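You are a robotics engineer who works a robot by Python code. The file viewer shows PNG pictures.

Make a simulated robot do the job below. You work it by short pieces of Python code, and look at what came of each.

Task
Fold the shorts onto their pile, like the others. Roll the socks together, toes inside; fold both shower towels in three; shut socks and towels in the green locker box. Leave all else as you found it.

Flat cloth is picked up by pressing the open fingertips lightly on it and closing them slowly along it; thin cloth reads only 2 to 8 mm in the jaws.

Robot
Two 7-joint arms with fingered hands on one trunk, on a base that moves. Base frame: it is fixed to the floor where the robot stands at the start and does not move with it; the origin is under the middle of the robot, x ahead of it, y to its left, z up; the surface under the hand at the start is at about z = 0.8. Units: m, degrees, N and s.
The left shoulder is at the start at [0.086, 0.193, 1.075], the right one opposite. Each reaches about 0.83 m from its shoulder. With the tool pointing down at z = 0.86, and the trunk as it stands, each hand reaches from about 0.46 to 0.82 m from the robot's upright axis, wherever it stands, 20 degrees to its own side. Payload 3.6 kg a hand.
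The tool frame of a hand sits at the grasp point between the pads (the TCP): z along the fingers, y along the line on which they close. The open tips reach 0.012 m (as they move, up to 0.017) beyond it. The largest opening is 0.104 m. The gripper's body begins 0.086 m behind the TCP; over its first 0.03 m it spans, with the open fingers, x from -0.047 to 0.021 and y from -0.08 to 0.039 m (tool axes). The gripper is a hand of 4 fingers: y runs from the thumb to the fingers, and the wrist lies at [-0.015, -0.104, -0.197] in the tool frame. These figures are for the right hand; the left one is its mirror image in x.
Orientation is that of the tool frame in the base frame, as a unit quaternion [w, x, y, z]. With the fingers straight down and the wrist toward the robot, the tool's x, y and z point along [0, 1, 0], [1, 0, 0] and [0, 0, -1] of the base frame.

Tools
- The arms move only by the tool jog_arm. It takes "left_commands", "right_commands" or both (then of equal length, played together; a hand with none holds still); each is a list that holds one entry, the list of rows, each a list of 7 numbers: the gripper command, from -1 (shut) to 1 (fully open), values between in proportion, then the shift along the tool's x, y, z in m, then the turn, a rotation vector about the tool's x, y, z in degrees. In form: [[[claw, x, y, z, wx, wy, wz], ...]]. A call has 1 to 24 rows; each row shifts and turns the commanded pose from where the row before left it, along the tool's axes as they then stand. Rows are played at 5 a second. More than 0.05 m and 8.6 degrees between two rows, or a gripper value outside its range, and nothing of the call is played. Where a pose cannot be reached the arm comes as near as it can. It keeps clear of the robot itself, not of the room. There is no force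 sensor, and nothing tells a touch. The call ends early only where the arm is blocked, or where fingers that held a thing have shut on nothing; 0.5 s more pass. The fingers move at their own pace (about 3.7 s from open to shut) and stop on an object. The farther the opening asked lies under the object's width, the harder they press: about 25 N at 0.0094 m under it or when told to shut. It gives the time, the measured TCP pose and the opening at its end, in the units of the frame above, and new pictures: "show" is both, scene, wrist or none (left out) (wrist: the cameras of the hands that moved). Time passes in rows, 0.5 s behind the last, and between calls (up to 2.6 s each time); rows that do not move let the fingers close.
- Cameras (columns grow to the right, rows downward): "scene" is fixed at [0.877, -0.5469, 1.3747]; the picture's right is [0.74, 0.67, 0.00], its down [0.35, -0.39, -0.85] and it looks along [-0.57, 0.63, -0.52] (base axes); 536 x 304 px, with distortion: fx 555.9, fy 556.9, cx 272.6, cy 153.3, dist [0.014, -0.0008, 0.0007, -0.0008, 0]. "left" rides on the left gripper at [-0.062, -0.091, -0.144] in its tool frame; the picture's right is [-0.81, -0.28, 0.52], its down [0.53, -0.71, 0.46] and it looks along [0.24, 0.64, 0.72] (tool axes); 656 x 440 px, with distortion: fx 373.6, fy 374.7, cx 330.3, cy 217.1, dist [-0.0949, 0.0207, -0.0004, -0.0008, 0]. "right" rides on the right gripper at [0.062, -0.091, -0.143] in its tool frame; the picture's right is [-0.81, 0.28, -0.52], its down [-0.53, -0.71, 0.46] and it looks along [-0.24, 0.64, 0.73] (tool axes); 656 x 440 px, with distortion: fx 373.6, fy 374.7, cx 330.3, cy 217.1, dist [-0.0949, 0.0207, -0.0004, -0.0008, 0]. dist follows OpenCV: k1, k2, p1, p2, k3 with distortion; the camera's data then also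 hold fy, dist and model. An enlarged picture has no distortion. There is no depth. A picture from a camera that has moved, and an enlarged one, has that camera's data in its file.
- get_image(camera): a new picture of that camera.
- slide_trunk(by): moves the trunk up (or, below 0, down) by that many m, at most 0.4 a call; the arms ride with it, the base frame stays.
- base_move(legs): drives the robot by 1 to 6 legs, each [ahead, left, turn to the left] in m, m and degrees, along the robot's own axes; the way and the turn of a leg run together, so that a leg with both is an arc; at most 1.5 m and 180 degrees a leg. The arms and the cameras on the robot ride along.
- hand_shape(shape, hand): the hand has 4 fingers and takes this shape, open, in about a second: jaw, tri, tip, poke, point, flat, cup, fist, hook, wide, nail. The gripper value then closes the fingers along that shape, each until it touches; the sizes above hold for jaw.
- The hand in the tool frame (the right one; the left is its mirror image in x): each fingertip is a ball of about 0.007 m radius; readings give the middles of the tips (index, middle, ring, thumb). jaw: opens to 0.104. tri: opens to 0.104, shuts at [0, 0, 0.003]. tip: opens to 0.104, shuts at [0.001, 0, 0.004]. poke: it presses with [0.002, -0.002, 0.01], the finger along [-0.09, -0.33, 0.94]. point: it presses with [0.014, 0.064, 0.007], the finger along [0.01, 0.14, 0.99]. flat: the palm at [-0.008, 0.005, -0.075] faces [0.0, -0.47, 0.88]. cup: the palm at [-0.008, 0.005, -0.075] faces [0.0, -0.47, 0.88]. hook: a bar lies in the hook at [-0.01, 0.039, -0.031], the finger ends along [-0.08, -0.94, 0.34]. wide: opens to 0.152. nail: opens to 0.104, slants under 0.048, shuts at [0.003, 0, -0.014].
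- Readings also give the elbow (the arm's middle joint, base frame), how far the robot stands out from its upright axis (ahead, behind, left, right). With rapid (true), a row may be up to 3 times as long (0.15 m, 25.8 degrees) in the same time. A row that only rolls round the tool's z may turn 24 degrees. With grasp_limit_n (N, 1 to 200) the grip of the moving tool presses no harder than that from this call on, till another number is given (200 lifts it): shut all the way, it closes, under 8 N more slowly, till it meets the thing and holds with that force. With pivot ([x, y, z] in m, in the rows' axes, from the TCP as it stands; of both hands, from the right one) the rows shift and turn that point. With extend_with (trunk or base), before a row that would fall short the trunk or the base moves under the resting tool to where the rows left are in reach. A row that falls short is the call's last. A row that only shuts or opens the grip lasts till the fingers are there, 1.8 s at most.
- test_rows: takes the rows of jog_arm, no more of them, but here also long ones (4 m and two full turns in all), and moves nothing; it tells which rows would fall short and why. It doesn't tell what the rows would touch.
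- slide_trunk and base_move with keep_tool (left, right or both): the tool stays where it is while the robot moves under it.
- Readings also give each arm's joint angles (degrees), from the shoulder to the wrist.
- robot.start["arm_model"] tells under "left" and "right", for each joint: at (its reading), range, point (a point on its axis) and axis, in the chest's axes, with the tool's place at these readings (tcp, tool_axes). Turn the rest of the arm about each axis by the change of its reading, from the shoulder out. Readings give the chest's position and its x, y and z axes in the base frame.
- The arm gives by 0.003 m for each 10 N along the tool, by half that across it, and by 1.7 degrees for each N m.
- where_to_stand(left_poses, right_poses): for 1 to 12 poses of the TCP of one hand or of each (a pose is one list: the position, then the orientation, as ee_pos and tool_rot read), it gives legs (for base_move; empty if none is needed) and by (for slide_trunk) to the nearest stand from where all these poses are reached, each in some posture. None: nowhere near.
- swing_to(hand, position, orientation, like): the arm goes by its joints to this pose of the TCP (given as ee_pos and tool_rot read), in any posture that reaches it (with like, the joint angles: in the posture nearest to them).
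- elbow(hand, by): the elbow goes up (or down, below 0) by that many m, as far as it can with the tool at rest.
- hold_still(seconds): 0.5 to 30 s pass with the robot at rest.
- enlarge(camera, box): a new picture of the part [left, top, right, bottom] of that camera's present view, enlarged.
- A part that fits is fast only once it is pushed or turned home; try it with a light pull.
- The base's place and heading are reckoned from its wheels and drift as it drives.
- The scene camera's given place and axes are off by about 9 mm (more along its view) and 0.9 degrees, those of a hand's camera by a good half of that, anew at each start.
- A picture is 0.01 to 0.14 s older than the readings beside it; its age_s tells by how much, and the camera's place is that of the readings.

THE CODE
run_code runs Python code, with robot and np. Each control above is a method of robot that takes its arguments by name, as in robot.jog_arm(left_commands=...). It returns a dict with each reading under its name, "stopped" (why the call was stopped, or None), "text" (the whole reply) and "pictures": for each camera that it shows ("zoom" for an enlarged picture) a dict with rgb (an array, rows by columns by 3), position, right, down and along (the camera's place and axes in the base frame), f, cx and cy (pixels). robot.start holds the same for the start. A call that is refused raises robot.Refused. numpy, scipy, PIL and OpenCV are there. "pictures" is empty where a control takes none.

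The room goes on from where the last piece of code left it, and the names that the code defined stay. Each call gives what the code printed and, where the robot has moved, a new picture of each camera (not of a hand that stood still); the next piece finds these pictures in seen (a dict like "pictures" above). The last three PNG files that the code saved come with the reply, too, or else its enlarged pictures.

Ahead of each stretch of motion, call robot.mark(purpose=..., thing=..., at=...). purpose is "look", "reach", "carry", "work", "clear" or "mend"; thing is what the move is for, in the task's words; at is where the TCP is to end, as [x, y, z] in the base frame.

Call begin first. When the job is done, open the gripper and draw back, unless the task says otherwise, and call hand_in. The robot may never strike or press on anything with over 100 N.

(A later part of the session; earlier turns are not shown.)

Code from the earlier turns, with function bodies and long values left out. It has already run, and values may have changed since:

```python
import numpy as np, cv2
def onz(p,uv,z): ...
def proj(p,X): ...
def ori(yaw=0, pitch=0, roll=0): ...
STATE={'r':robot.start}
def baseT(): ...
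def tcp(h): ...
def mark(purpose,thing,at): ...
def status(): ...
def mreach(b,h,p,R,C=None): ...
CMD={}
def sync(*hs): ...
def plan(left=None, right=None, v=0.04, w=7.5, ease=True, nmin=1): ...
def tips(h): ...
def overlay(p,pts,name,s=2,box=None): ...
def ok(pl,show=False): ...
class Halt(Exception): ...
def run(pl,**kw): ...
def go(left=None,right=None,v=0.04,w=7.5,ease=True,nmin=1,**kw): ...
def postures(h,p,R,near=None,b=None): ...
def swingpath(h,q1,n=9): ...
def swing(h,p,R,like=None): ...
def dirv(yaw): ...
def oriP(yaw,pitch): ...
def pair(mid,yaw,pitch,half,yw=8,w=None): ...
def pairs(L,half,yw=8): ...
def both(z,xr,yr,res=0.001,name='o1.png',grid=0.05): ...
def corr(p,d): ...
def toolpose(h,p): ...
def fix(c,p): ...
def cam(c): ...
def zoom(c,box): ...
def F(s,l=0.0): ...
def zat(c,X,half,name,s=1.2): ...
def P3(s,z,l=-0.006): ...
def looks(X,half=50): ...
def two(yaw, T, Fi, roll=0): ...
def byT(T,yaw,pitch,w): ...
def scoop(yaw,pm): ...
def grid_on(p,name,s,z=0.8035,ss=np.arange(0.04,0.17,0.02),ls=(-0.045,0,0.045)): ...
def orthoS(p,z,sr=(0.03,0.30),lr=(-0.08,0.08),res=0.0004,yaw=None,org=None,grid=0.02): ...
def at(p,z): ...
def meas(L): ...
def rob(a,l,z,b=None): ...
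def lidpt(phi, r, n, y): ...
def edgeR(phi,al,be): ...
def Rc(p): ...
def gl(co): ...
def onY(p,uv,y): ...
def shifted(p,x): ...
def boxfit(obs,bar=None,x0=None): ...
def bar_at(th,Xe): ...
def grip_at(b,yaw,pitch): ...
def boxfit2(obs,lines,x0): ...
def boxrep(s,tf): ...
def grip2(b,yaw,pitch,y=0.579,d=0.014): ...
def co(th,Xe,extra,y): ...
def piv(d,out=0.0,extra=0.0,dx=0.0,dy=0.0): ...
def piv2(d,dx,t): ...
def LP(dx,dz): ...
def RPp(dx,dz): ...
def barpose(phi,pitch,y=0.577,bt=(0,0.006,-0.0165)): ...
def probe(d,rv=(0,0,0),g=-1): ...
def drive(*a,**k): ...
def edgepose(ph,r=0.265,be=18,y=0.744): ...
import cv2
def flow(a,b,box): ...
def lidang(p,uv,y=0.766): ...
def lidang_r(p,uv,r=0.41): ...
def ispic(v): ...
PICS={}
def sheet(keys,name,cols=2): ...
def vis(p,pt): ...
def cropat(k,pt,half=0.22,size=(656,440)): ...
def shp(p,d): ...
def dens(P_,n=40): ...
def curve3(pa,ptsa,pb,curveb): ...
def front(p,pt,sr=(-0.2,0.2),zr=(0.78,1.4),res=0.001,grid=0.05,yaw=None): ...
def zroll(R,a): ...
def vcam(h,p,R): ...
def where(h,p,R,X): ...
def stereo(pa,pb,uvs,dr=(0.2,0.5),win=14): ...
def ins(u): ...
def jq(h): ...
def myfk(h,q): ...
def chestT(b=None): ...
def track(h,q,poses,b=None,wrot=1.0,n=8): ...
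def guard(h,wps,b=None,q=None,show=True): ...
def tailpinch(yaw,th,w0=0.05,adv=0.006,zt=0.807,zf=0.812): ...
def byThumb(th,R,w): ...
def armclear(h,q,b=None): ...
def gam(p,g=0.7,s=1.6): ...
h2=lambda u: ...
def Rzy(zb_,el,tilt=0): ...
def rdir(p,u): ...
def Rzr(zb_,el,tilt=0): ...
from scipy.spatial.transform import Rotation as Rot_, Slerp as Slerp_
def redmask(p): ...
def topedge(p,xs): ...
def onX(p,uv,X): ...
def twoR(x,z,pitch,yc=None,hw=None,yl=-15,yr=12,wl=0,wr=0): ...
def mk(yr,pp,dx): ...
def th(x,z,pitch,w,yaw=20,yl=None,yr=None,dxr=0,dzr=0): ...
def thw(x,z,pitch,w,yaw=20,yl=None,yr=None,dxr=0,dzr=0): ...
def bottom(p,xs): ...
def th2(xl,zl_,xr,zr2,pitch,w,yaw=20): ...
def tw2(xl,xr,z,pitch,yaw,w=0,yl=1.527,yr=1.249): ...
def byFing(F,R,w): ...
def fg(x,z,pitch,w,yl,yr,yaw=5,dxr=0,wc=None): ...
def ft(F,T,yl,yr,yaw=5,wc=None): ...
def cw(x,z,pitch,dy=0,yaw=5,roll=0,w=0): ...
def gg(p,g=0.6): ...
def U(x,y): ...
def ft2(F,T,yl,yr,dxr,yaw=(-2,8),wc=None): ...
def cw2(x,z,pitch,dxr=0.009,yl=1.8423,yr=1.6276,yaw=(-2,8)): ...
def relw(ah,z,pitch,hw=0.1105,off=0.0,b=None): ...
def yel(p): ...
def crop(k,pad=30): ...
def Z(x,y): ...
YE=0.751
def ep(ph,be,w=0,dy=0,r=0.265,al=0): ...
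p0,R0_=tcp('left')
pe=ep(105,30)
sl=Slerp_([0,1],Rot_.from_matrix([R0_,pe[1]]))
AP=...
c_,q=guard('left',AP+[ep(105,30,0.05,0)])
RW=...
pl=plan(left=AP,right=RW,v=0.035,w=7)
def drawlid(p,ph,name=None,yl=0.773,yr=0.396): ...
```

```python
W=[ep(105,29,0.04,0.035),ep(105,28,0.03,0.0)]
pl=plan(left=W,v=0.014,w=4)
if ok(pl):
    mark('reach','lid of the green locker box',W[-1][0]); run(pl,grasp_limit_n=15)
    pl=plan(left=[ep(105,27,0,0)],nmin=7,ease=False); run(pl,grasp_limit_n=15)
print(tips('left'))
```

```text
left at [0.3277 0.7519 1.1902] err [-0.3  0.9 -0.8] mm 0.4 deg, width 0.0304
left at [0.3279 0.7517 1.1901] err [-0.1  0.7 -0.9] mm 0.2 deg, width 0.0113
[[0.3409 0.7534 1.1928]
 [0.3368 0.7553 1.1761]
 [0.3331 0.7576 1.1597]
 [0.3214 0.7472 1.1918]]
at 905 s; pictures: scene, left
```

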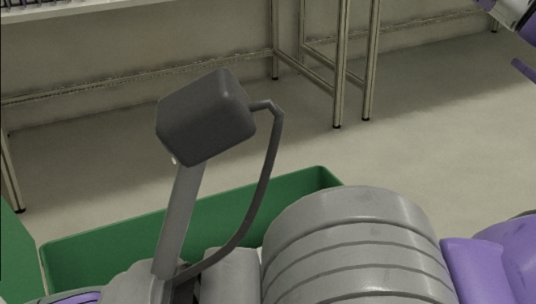

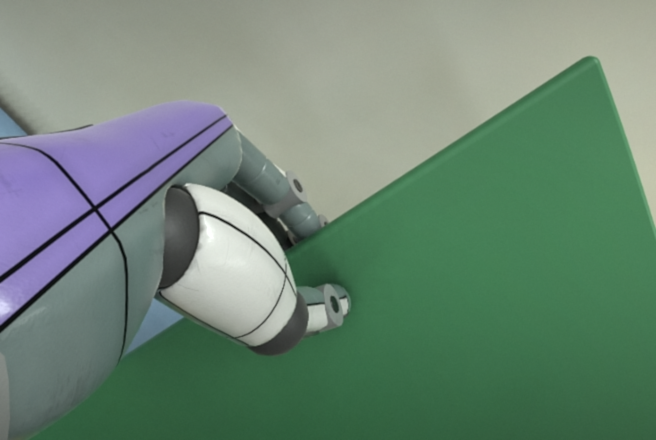

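```python
bes=lambda ph: float(np.interp(ph,[18,30,35,48,70,88,105],[-15,-8,-5,4,16,23,27]))
W=[ep(ph,bes(ph)) for ph in np.arange(100,29,-5)]
guard('left',W[::2])
pl=plan(left=W,v=0.017,w=5)
if ok(pl,True):
    mark('work','lid of the green locker box',W[-1][0]); run(pl,grasp_limit_n=8)
status()
```

```text
left clear [0.3, 0.292, 0.272, 0.231, 0.202, 0.194, 0.192, 0.187] margin [38, 42, 50, 45, 43, 42, 43, 45] last q [ 52.  72. -18.  99.  16.  44. 102.] [-0.25   1.099  0.987]
left 22 rows, margins [49, 58, 63, 66, 65, 60, 56, 53, 50, 47, 45, 44, 43, 42, 42, 41, 42, 42, 43, 43, 40, 40]
left at [0.0294 0.7517 1.0687] err [ 0.4  0.7 -1. ] mm 0.3 deg, width 0.0094
t 910.1 base [ -0.5521   0.6885 -19.7   ] chest [-0.4866  0.6672  1.0883] trunk [-0.307, 0.229]
left [0.0294 0.7517 1.0687] z [-0.0649 -0.9907 -0.1192] y [ 0.496  -0.1357  0.8576] w 0.0094 q [49.9, 70.6, -14.5, 99.3, 13.1, 43.6, 103.5] elb [-0.2524  1.0968  0.979 ]
right [-0.125   0.43    1.2148] z [ 0.0698  0.008  -0.9975] y [0.9963 0.0494 0.0701] w 0.0449 q [156.1, 39.2, -68.7, 95.7, 95.1, -95.3, 39.3] elb [-0.3967  0.2419  1.224 ]
at 910 s; pictures: scene, left
```

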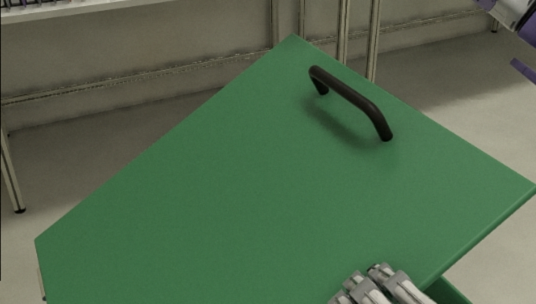

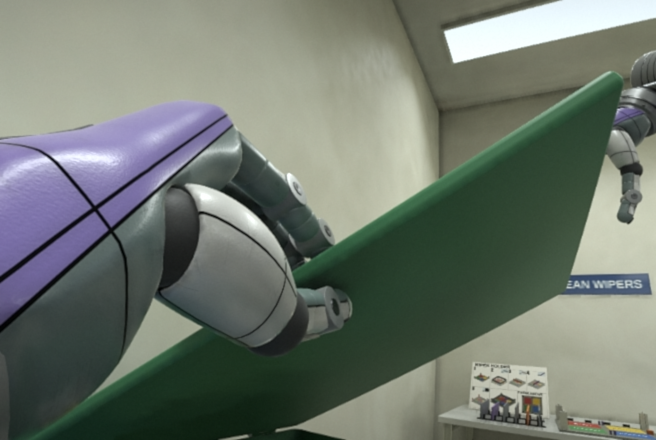

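```python
PICS['l']=cam('left');PICS['r']=cam('right');PICS['s']=cam('scene'); PICS['r30a']=PICS['r']
sheet([drawlid(PICS['l'],30),drawlid(PICS['r'],30)],'a.png')
def bp(ph,pitch,w,up=0,y=0.585,bt=(0,0,-0.010),yaw=0):
    R=ori(yaw,pitch); return (lidpt(ph,0.3685,0.0425,y)-R@np.array(bt)-up*R[:,2],R,w)
W=[(np.array([-0.085,0.50,1.225]),ori(2,-4),0.045),bp(30,-12,0.045,0.055,0.578)]
guard('right',W+[bp(30,-15,0.04,0,0.578)])
pl=plan(right=W+[bp(30,-15,0.04,0,0.578)],v=0.02,w=4); print(ok(pl,True))
```

```text
right clear [0.421, 0.414, 0.405] margin [11, 11, 16] last q [153.   6. -78.  66.  96. -99.  44.] [-0.283  0.387  1.236]
right 13 rows, margins [15, 14, 14, 13, 12, 11, 11, 11, 11, 12, 13, 14, 16]
True
at 910 s; pictures: scene, a.png
```

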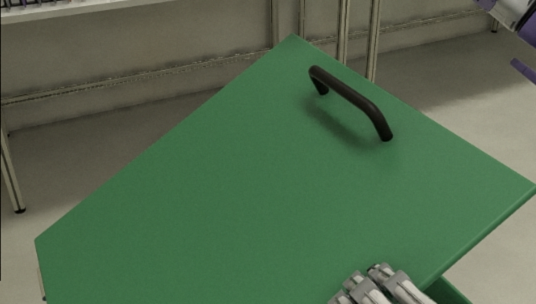

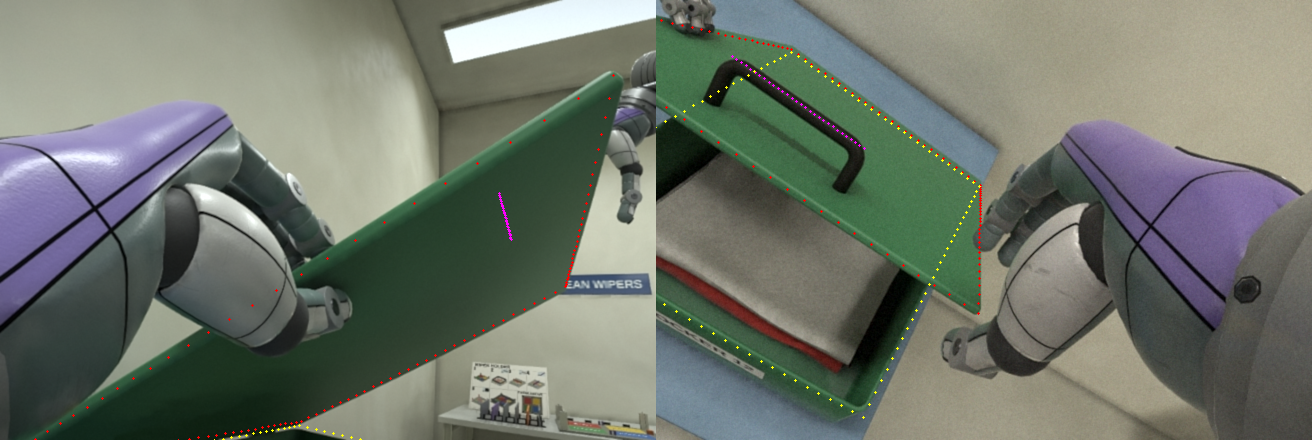

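```python
YH=0.592
W=[(np.array([-0.085,0.51,1.225]),ori(2,-4),0.045),bp(30,-13,0.045,0.05,YH)]
pl=plan(right=W,v=0.022,w=4)
if ok(pl):
    mark('reach','lid of the green locker box',bp(30,-15,0.04,0,YH)[0]); run(pl)
PICS['r']=cam('right')
sheet([drawlid(PICS['r'],30),PICS['r30a']],'a.png')
```

```text
right at [-0.0311  0.5911  1.1969] err [ 0.3 -0.9  1.4] mm 0.3 deg, width 0.0449
at 913 s; pictures: scene, right, a.png
```

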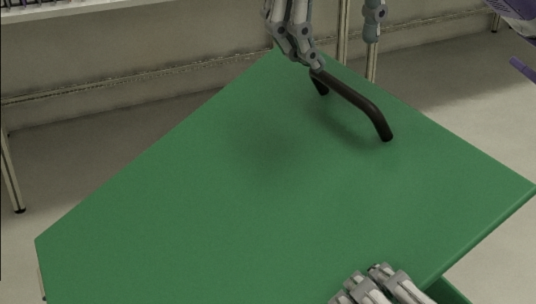

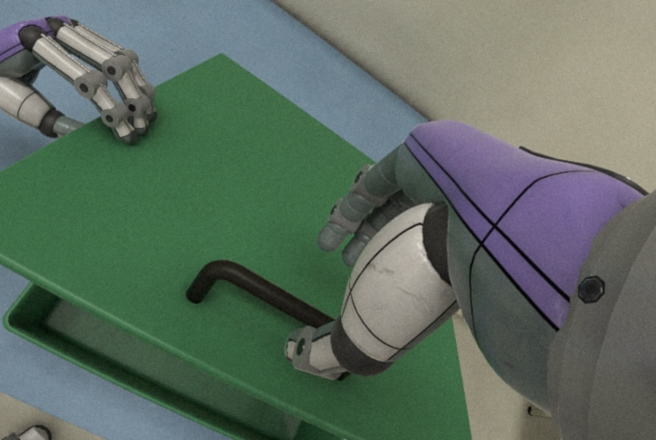

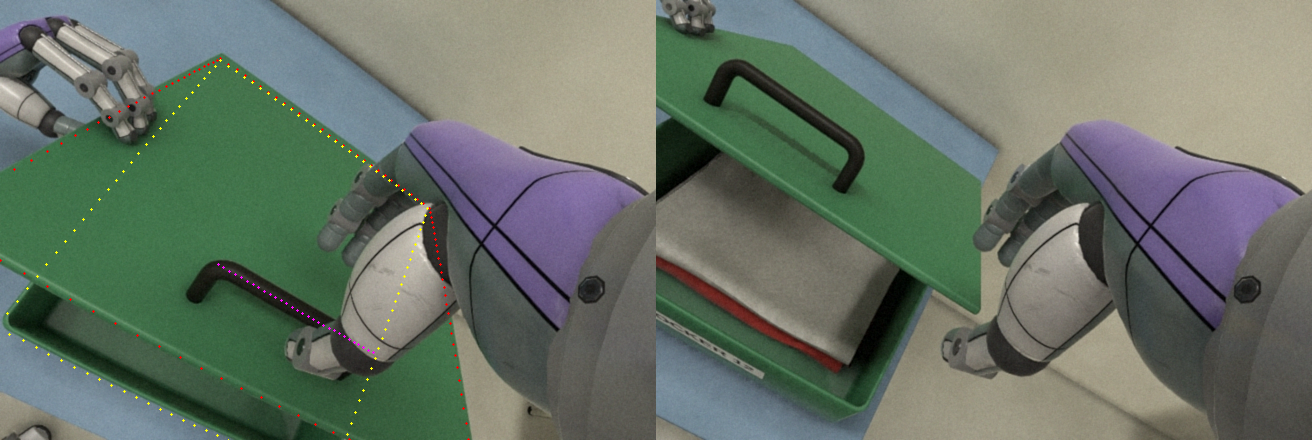

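```python
BT=(0,0.002,-0.012)
W=[bp(30,-15,0.035,0,YH,BT)]
pl=plan(right=W,v=0.012,w=4)
if ok(pl):
    run(pl,grasp_limit_n=10)
    pl=plan(right=[bp(30,-15,0,0,YH,BT)],nmin=7,ease=False); run(pl,grasp_limit_n=10)
print(tips('right'),lidpt(30,0.3685,0.041,YH))
zb=zoom('right',[200,200,440,380]); zs=zoom('scene',[260,10,440,160]); sheet([gg(zb,0.7),gg(zs,0.7)],'a.png')
```

```text
right at [-0.0459  0.5915  1.1463] err [-0.4 -0.5  0.8] mm 0.3 deg, width 0.0328
right at [-0.0443  0.5914  1.1452] err [ 1.1 -0.6 -0.3] mm 0.3 deg, width 0.0121
[[-0.0337  0.5977  1.1387]
 [-0.0323  0.5807  1.1385]
 [-0.0301  0.5643  1.1412]
 [-0.0481  0.5917  1.1459]] [-0.0411  0.592   1.1553]
at 917 s; pictures: scene, right, a.png
```

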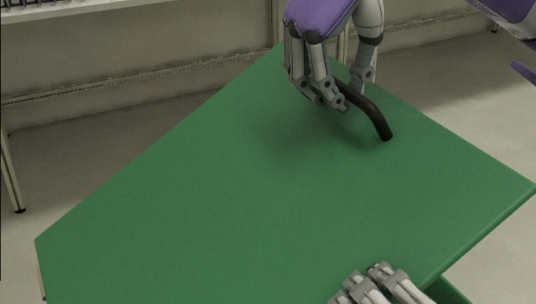

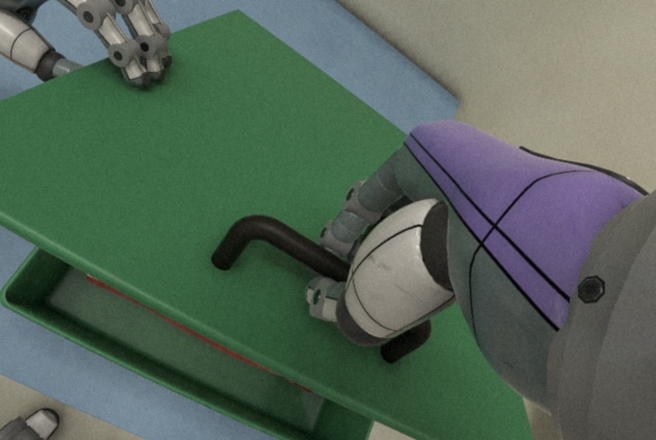

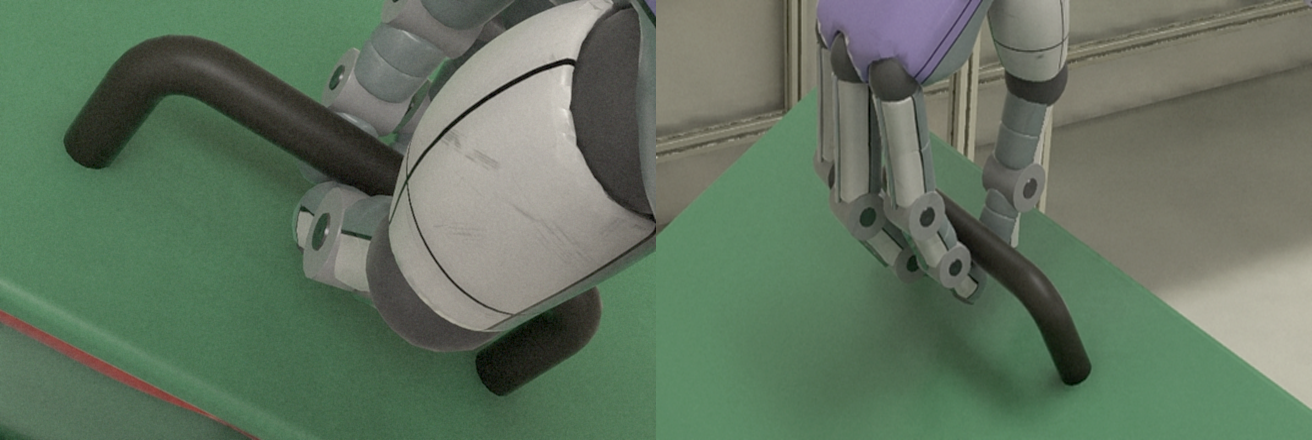

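```python
pl=plan(left=[ep(30,-8,0.032)],nmin=5,ease=False)
mark('clear','lid of the green locker box',(0.0,0.87,1.03)); run(pl)
W=[ep(30,-10,0.04,0.04),(np.array([0.015,0.84,1.055]),edgeR(20,0,-28),0.05),(np.array([0.0,0.87,1.03]),edgeR(8,0,-48),0.06)]
guard('left',W)
pl=plan(left=W,v=0.018,w=6)
if ok(pl): run(pl)
WR=[bp(ph,float(np.interp(ph,[0,30],[-2,-15])),0,0,YH,BT) for ph in (26,22,18,14,10,6,3)]
guard('right',WR)
pl=plan(right=WR,v=0.012,w=4); print(ok(pl,True))
```

```text
left at [0.0284 0.7508 1.0697] err [-0.6 -0.2 -0. ] mm 0.1 deg, width 0.0296
left clear [0.202, 0.236, 0.257] margin [49, 44, 35] last q [ 64.  84. -19.  82. -20.  80. 111.] [-0.257  1.118  1.055]
left at [-0.0011  0.8706  1.0301] err [-1.1  0.6  0.1] mm 0.2 deg, width 0.0593
right clear [0.403, 0.399, 0.395, 0.393, 0.388, 0.379, 0.371] margin [18, 20, 22, 23, 25, 27, 27] last q [141.  21. -86. 117.  76. -84.  78.] [-0.295  0.303  1.17 ]
right 16 rows, margins [16, 17, 17, 17, 18, 20, 21, 23, 23, 23, 24, 25, 27, 27, 26, 26]
True
at 923 s; pictures: scene, right, left
```

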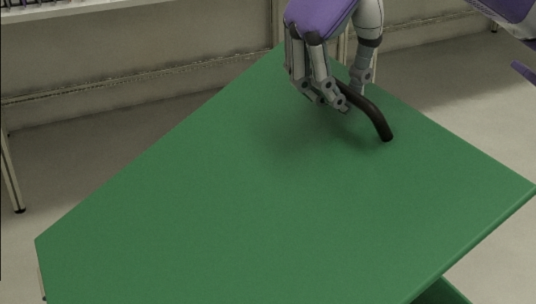

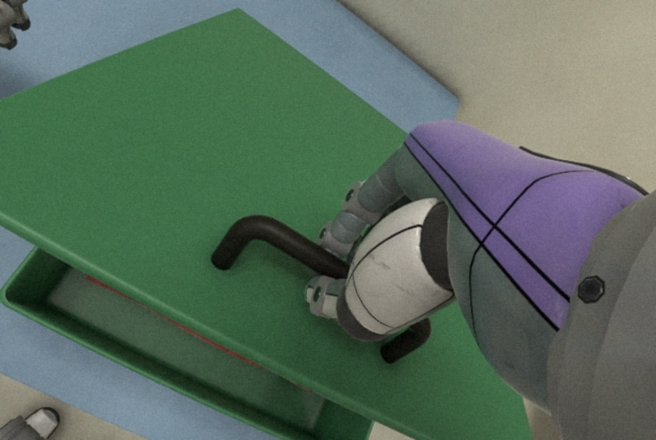

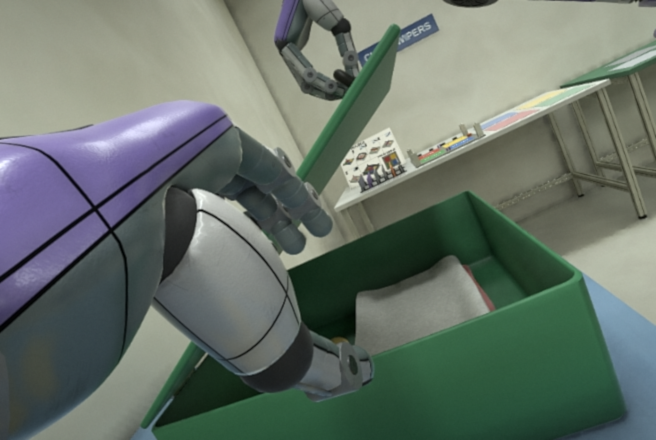

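```python
WR=[bp(ph,float(np.interp(ph,[0,30],[-2,-15])),0,0,YH,BT) for ph in (26,22,18,14,10,6,3,0.3)]
pl=plan(right=WR,v=0.012,w=4)
if ok(pl):
    mark('work','lid of the green locker box',WR[-1][0]); run(pl,grasp_limit_n=10)
PICS['l']=cam('left')
zl=zoom('left',[400,190,620,340]); zs=zoom('scene',[250,110,400,210]); sheet([gg(zl,0.7),gg(zs,0.7)],'a.png')
```

```text
right at [-0.1135  0.5917  0.9691] err [-0.3 -0.3  1.1] mm 0.4 deg, width 0.0082
at 928 s; pictures: scene, right, a.png
```

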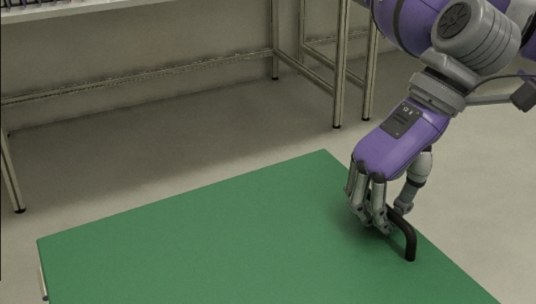

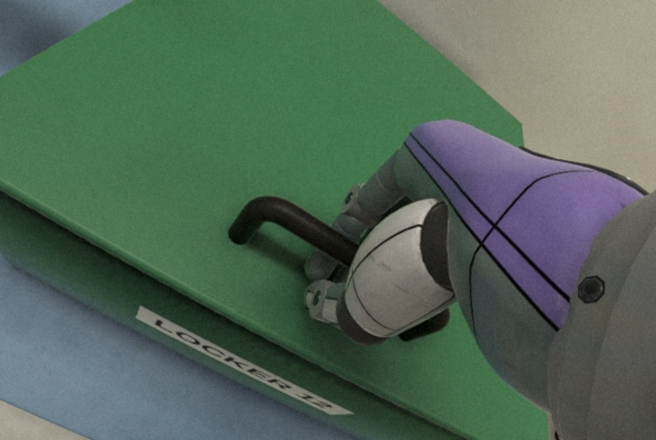

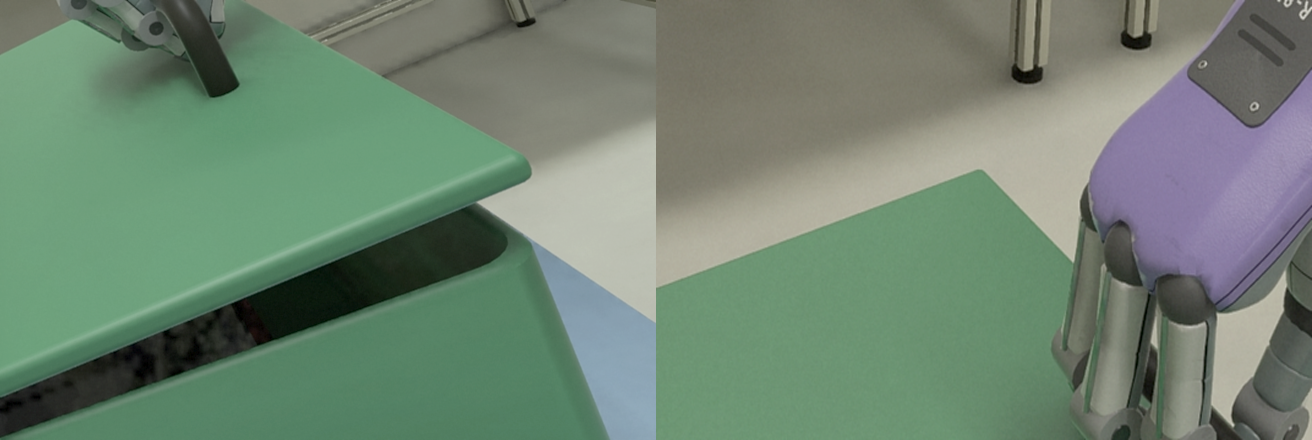

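```python
k=zl['rgb'].shape[0]/440
for u in [(528,165),(520,183),(300,278),(525,240),(300,335)]: print(u,np.round(onY(zl,(u[0],u[1]*k),0.773),4))
print(tips('right'),tcp('right')[0],tcp('right')[0]-WR[-1][0])
zl2=zoom('left',[380,130,520,250]); zr2=zoom('right',[220,190,420,350]); sheet([gg(zl2,0.7),gg(zr2,0.7)],'a.png')
```

```text
(528, 165) [-0.1457  0.773   0.9501]
(520, 183) [-0.1426  0.773   0.9464]
(300, 278) [-0.0875  0.773   0.9427]
(525, 240) [-0.1389  0.773   0.9318]
(300, 335) [-0.0818  0.773   0.9277]
[[-0.1046  0.5961  0.9666]
 [-0.1045  0.5811  0.9669]
 [-0.1048  0.5629  0.9688]
 [-0.1141  0.5918  0.9691]] [-0.1135  0.5917  0.9691] [-0.0003 -0.0003  0.0011]
at 929 s; pictures: a.png
```

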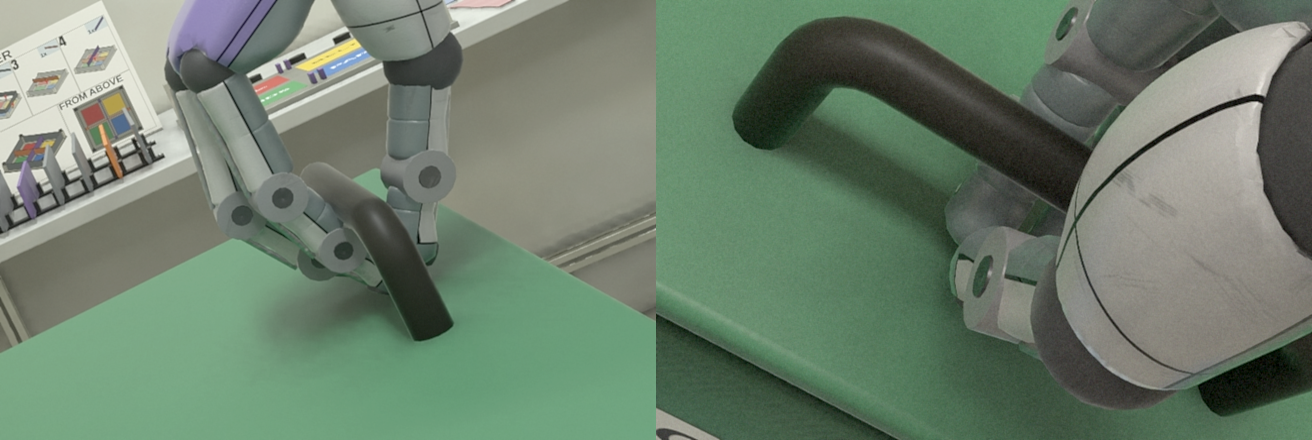

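```python
pc,Rc0=WR[-1][0].copy(),WR[-1][1]
P1=pc+np.array([-0.0003,0,-0.018])
pl=plan(right=[(P1,Rc0,0)],v=0.004,w=4)
mark('work','lid of the green locker box',P1); run(pl,grasp_limit_n=10)
print(tips('right'))
zl=zoom('left',[400,190,620,340]); zl2=zoom('left',[380,130,540,270]); sheet([gg(zl,0.7),gg(zl2,0.7)],'a.png')
```

```text
STOPPED: stopped in row 1 (right hand): the held thing left the tool; the commanded pose is now the measured one
right at [-0.1128  0.5912  0.968 ] err [ 0.7 -0.8 18. ] mm 0.4 deg, width 0.0043
OFF PATH: time_s: 929.8
left_ee_pos: [0.8178, -0.2962, 1.0302]
left_tool_rot: [-0.15, -0.555, 0.748, 0.332]
left_grip_width: 0.0593
left_shape: jaw
left_fingertips: [[-0.0064, 0.0366, 0.0039], [0.0107, 0.0377, 0.0037], [0.0273, 0.038, 0.0005], [-0.0007, -0.0375, 0.0031]]
left_joint angles: [63.4, 84.0, -18.4, 81.8, -19.8, 80.4, 111.0]
left_elbow: [1.139, -0.14, 1.055]
right_ee_pos: [0.5941, -0.0962, 0.968]

Traceback (most recent call last):
  File "code426", line 4, in <module>
    mark('work','lid of the green locker box',P1); run(pl,grasp_limit_n=10)
                                                   ~~~^^^^^^^^^^^^^^^^^^^^^
Halt: off path
at 930 s; pictures: scene, right
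```

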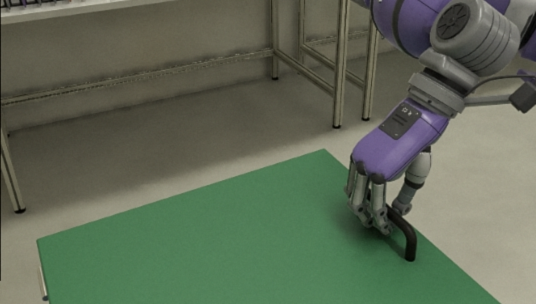

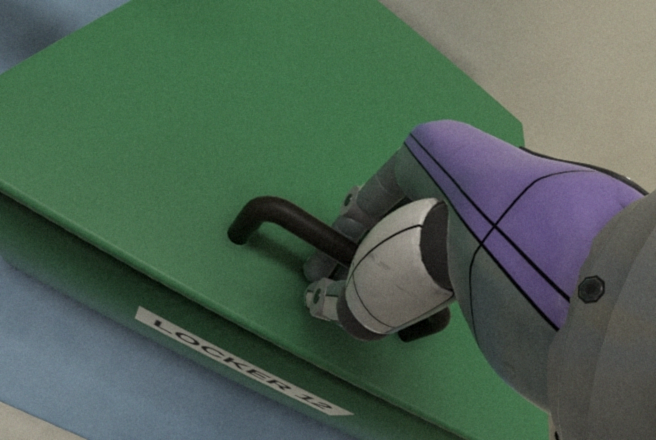

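```python
sync('right')
pl=plan(right=[(P1,Rc0,0)],v=0.004,w=4)
run(pl,grasp_limit_n=10)
print(tips('right'))
zl=zoom('left',[400,190,620,340]); zl2=zoom('left',[380,130,540,270]); sheet([gg(zl,0.7),gg(zl2,0.7)],'a.png')
```

```text
right at [-0.1135  0.5924  0.9511] err [0.1 0.4 1.1] mm 0.5 deg, width 0.0
[[-0.1072  0.5982  0.9468]
 [-0.1053  0.5812  0.9468]
 [-0.1069  0.5653  0.951 ]
 [-0.1179  0.5928  0.9492]]
at 931 s; pictures: scene, right, a.png
```

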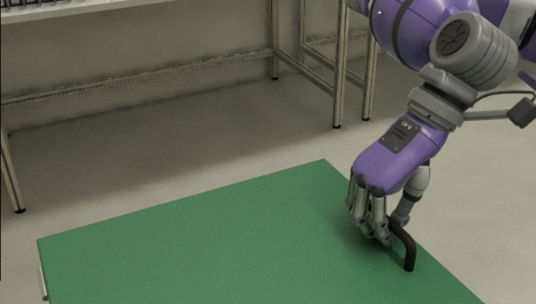

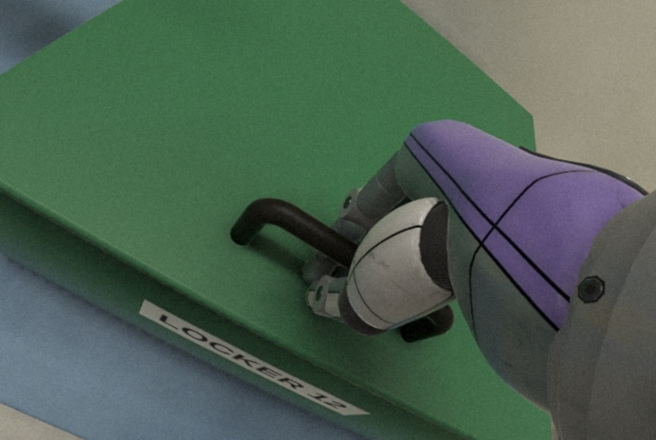

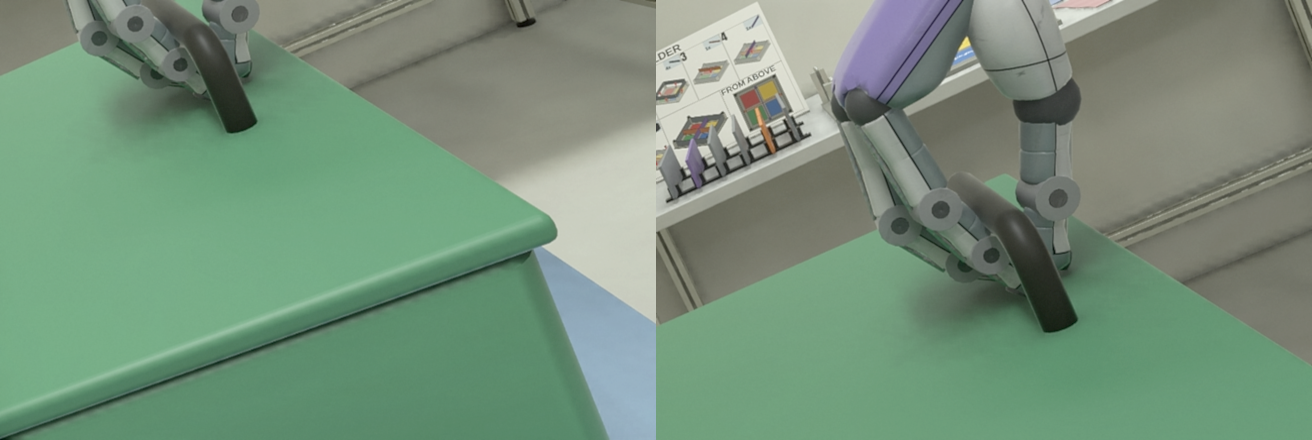

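```python
ZL0=zl
P2=P1+np.array([0,0,-0.008])
pl=plan(right=[(P2,Rc0,0)],v=0.003,w=4)
try: run(pl,grasp_limit_n=10)
except Exception as e: print('exc',e)
print(tips('right'))
zl=zoom('left',[400,190,620,340])
sheet([gg(ZL0,0.7),gg(zl,0.7)],'a.png')
def edgez(p,x):
    g=p['rgb'].astype(float).sum(2)[:,x-3:x+4].mean(1); return g
for x in (100,300,480):
    a=edgez(ZL0,x); b=edgez(zl,x); y0=int(np.interp(x,[0,520],[440,258])); 
    s=slice(max(0,y0-40),min(len(a),y0+12)); print(x,np.argmin(a[s])+s.start,np.argmin(b[s])+s.start,np.argmax(a[s])+s.start,np.argmax(b[s])+s.start)
```

```text
right at [-0.1121  0.5925  0.9502] err [1.4 0.5 8.2] mm 0.9 deg, width 0.002
OFF PATH: time_s: 932.6
left_ee_pos: [0.818, -0.2958, 1.0304]
left_tool_rot: [-0.151, -0.555, 0.748, 0.332]
left_grip_width: 0.0593
left_shape: jaw
left_fingertips: [[-0.0064, 0.0366, 0.0039], [0.0107, 0.0377, 0.0037], [0.0273, 0.038, 0.0005], [-0.0007, -0.0375, 0.0031]]
left_joint angles: [63.4, 84.0, -18.4, 81.8, -19.8, 80.4, 111.0]
left_elbow: [1.139, -0.14, 1.055]
right_ee_pos: [0.5951, -0.0973, 0.9502]
exc off path
[[-0.1063  0.5983  0.9474]
 [-0.104   0.5812  0.9468]
 [-0.1056  0.5654  0.9502]
 [-0.1166  0.5929  0.9482]]
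100 408 408 380 380
300 336 336 307 307
480 272 272 242 241
at 933 s; pictures: scene, a.png
```

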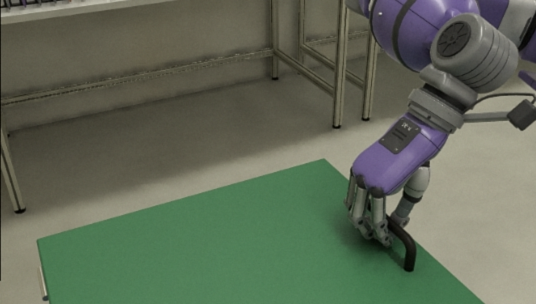

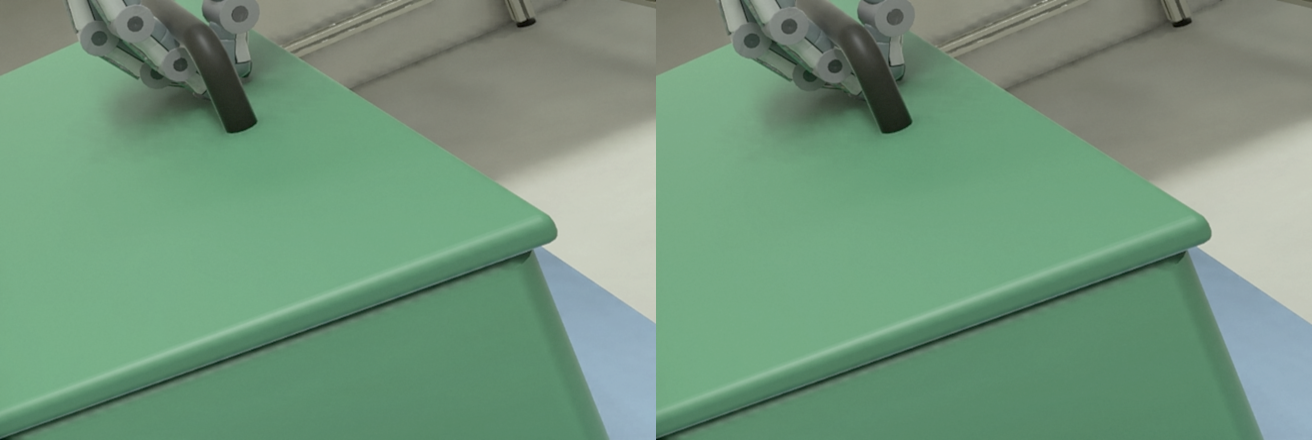

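```python
print(CMD['right'][0], STATE['r'].get('stopped'))
P3=P1+np.array([0,0,0.0075])
pl=plan(right=[(P3,Rc0,0)],v=0.004,w=4)
mark('work','lid of the green locker box',P3)
try: run(pl,grasp_limit_n=10)
except Exception as e: print('exc',e)
print(tips('right'))
zl=zoom('left',[400,190,620,340])
sheet([gg(ZL0,0.7),gg(zl,0.7)],'a.png')
for x in (100,300,480):
    a=edgez(ZL0,x); b=edgez(zl,x); y0=int(np.interp(x,[0,520],[440,258])); 
    s=slice(max(0,y0-60),min(len(a),y0+12)); print(x,np.argmin(a[s])+s.start,np.argmin(b[s])+s.start,np.argmax(a[s])+s.start,np.argmax(b[s])+s.start)
```

```text
[0.4466 0.0579 0.9502] None
right at [-0.1142  0.5923  0.9511] err [-0.6  0.3 -6.4] mm 0.6 deg, width 0.0008
[[-0.107   0.5983  0.9466]
 [-0.1073  0.5808  0.9477]
 [-0.1091  0.5656  0.9504]
 [-0.1153  0.5915  0.9507]]
100 408 407 380 379
300 336 336 307 306
480 272 271 242 241
at 934 s; pictures: scene, a.png
```

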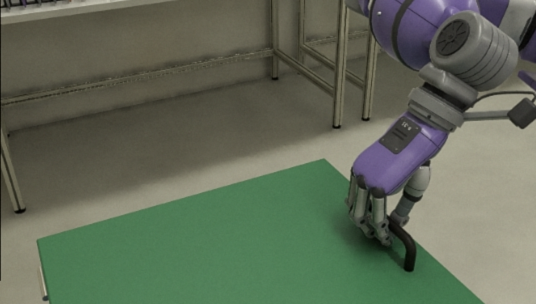

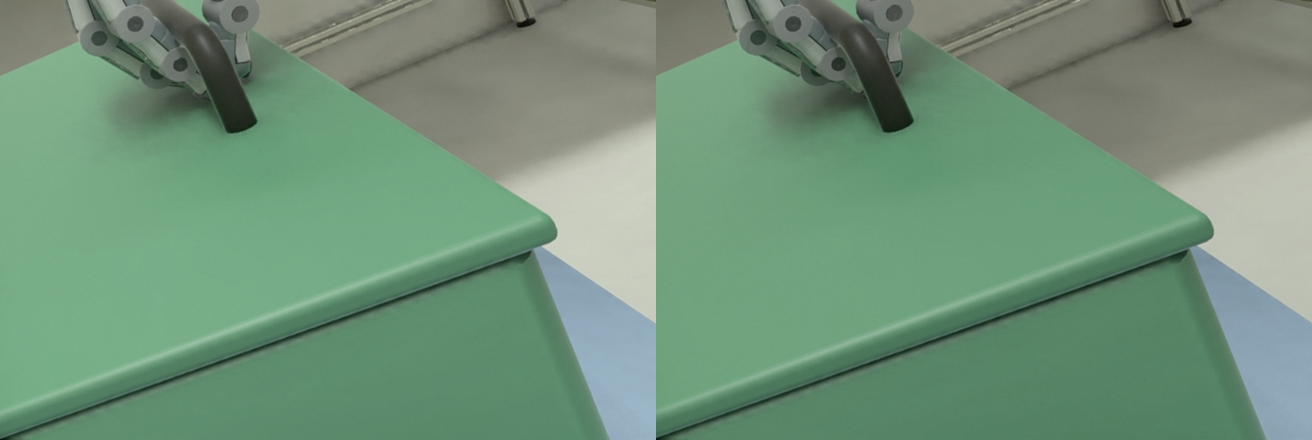

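```python
sync('right'); p_,R_=tcp('right')
pl=plan(right=[(p_+np.array([0.0007,0,0.0075]),R_,0)],v=0.004,w=4)
try: run(pl,grasp_limit_n=10)
except Exception as e: print('exc',e)
print(tips('right'))
zl=zoom('left',[400,190,620,340])
sheet([gg(ZL0,0.7),gg(zl,0.7)],'a.png')
for x in (100,300,480):
    a=edgez(ZL0,x); b=edgez(zl,x); y0=int(np.interp(x,[0,520],[440,258])); 
    s=slice(max(0,y0-60),min(len(a),y0+12)); print(x,np.argmin(a[s])+s.start,np.argmin(b[s])+s.start,np.argmax(a[s])+s.start,np.argmax(b[s])+s.start)
```

```text
right at [-0.1148  0.592   0.954 ] err [-1.4 -0.2 -4.6] mm 0.7 deg, width 0.0012
[[-0.1053  0.5976  0.9477]
 [-0.1076  0.581   0.9507]
 [-0.11    0.5646  0.9537]
 [-0.1176  0.5921  0.9539]]
100 408 406 380 378
300 336 335 307 305
480 272 271 242 240
at 935 s; pictures: scene, a.png
```

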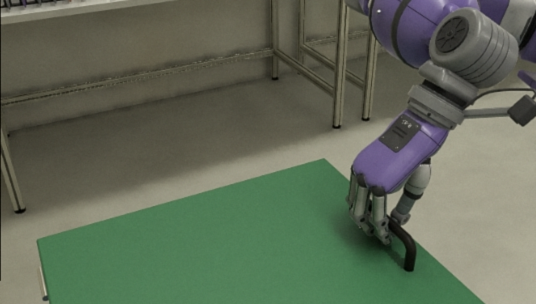

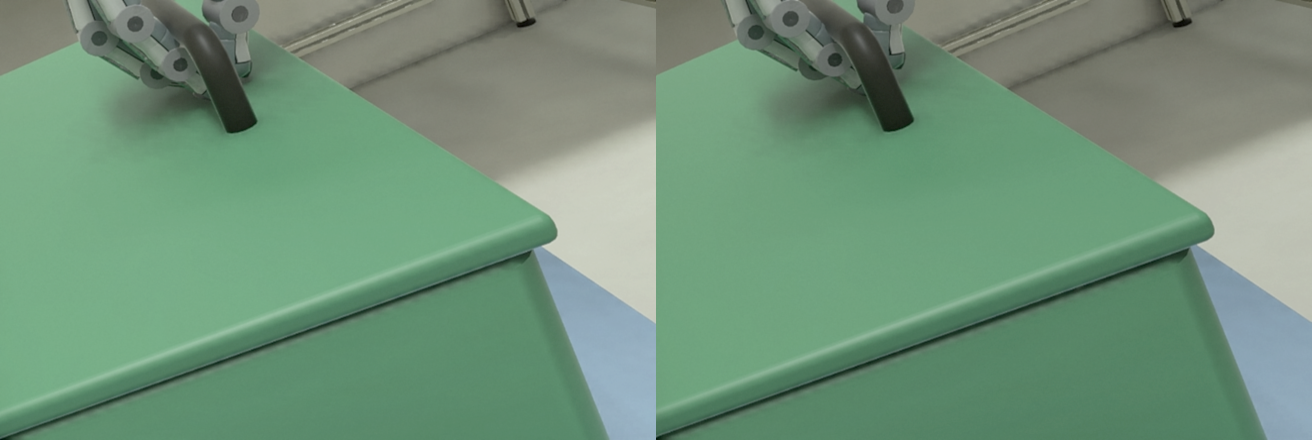

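```python
sync('right'); p_,R_=tcp('right')
mark('clear','green locker box',(-0.17,0.5,1.1))
pl=plan(right=[(p_+np.array([0,0,-0.002]),R_,0.045)],nmin=8,ease=False)
try: run(pl,grasp_limit_n=200)
except Exception as e: print('exc',e)
print(tips('right'),STATE['r']['right_grip_width'])
```

```text
right at [-0.1152  0.5923  0.9548] err [-0.4  0.3  2.8] mm 0.5 deg, width 0.0452
[[-0.0861  0.598   0.9503]
 [-0.0854  0.581   0.9493]
 [-0.0853  0.5644  0.953 ]
 [-0.1456  0.5923  0.9536]] 0.0452
at 938 s; pictures: scene, right
```

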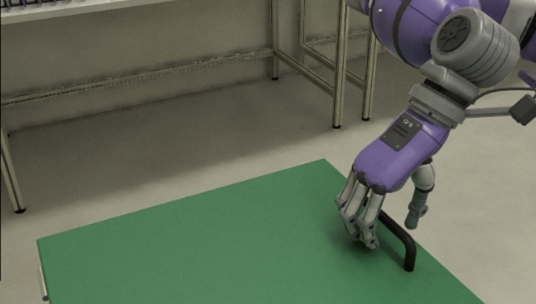

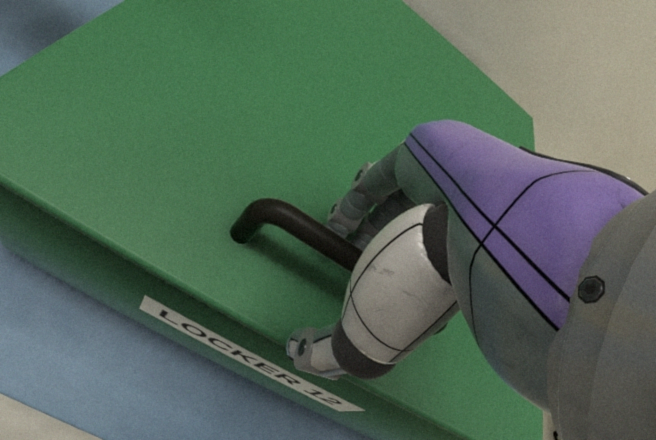

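```python
sync('left','right'); p_,R_=tcp('right'); pl0,Rl0=tcp('left')
WR=[(p_+np.array([0,0,0.055]),R_,0.055),(np.array([-0.118,0.56,1.06]),ori(-4,0),0.08),(np.array([-0.12,0.50,1.10]),ori(-8,2),0.104)]
WL=[(pl0+np.array([-0.01,0.012,0.012]),Rl0,0.07),(pl0+np.array([-0.03,0.035,0.035]),Rl0,0.09),(pl0+np.array([-0.05,0.055,0.05]),Rl0,0.104)]
guard('left',WL);guard('right',WR)
pl=plan(left=WL,right=WR,v=0.018,w=4,nmin=12)
if ok(pl):
    mark('clear','green locker box',WR[-1][0]); run(pl)
status()
```

```text
left clear [0.281, 0.325, 0.336] margin [34, 32, 29] last q [ 64. 106. -33.  84.   3.  86.  98.] [-0.315  1.133  1.151]
right clear [0.381, 0.402, 0.414] margin [27, 22, 19] last q [151.  34. -77. 115.  85. -92.  70.] [-0.361  0.256  1.207]
left at [-0.0508  0.9245  1.0794] err [ 0.8 -0.3 -1. ] mm 0.0 deg, width 0.1002
right at [-0.1195  0.5001  1.1002] err [0.5 0.1 0.2] mm 0.2 deg, width 0.0967
t 941.9 base [ -0.5521   0.6885 -19.7   ] chest [-0.487   0.6671  1.0883] trunk [-0.308, 0.229]
left [-0.0508  0.9245  1.0794] z [-0.109  -0.6712 -0.7332] y [ 0.095  -0.7412  0.6645] w 0.1002 q [63.6, 105.8, -32.9, 83.8, 3.1, 86.1, 98.3] elb [-0.3144  1.1328  1.15  ]
right [-0.1195  0.5001  1.1002] z [ 0.0307 -0.0048 -0.9995] y [ 0.99   -0.1375  0.0311] w 0.0967 q [151.3, 34.0, -78.0, 114.2, 85.7, -91.6, 69.5] elb [-0.3616  0.2568  1.209 ]
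at 942 s; pictures: scene, right, left
```

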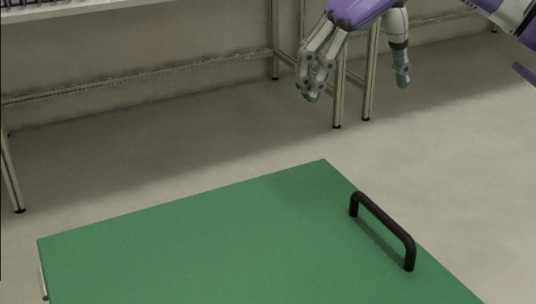

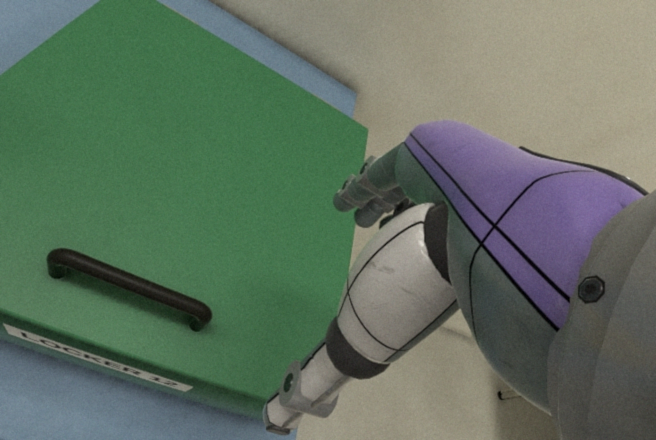

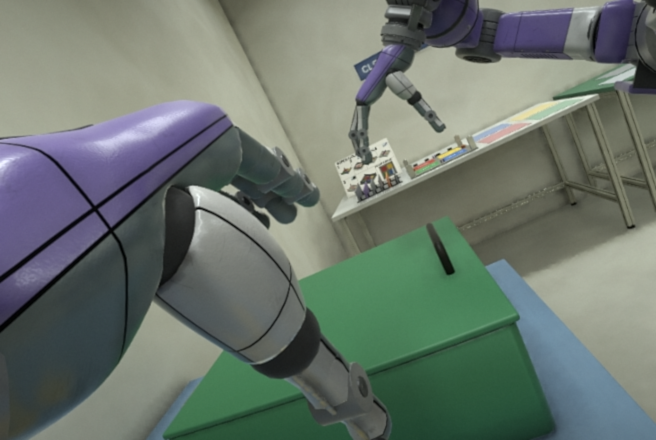

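```python
s0=robot.start['pictures']['scene']; s1=robot.get_image(camera='scene')['pictures']['scene']
zl=zoom('left',[380,250,580,400])
sheet([dict(rgb=s0['rgb']),dict(rgb=s1['rgb']),gg(zl,0.7)],'a.png',cols=3)
S1_=cam('scene')
a=onz(S1_,(321,155),0.941); b_=onz(S1_,(324,158),0.941); c_=onz(S1_,(38,235),0.941); d_=onz(S1_,(37,239),0.941)
print(np.round(b_-a,4),np.round(d_-c_,4))
```

```text
[0.0006 0.0092 0.    ] [0.0021 0.0072 0.    ]
at 945 s; pictures: a.png
```

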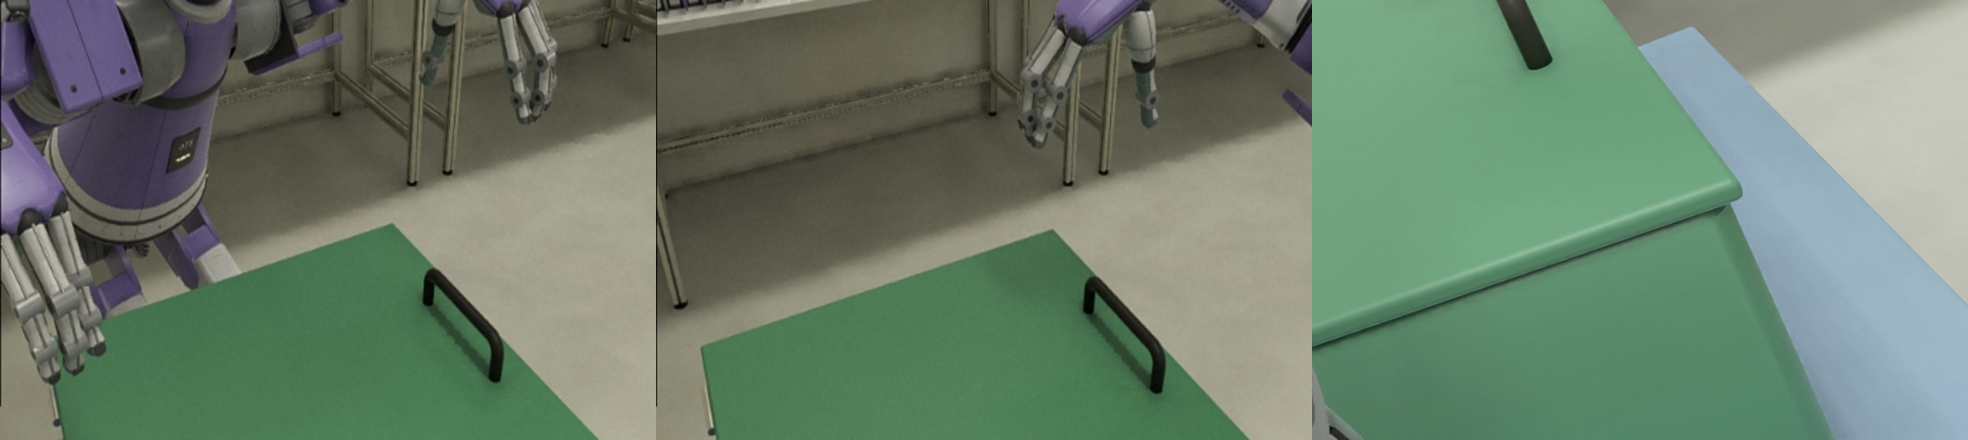

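Request:
hand_in()

```text
Handed in.
```

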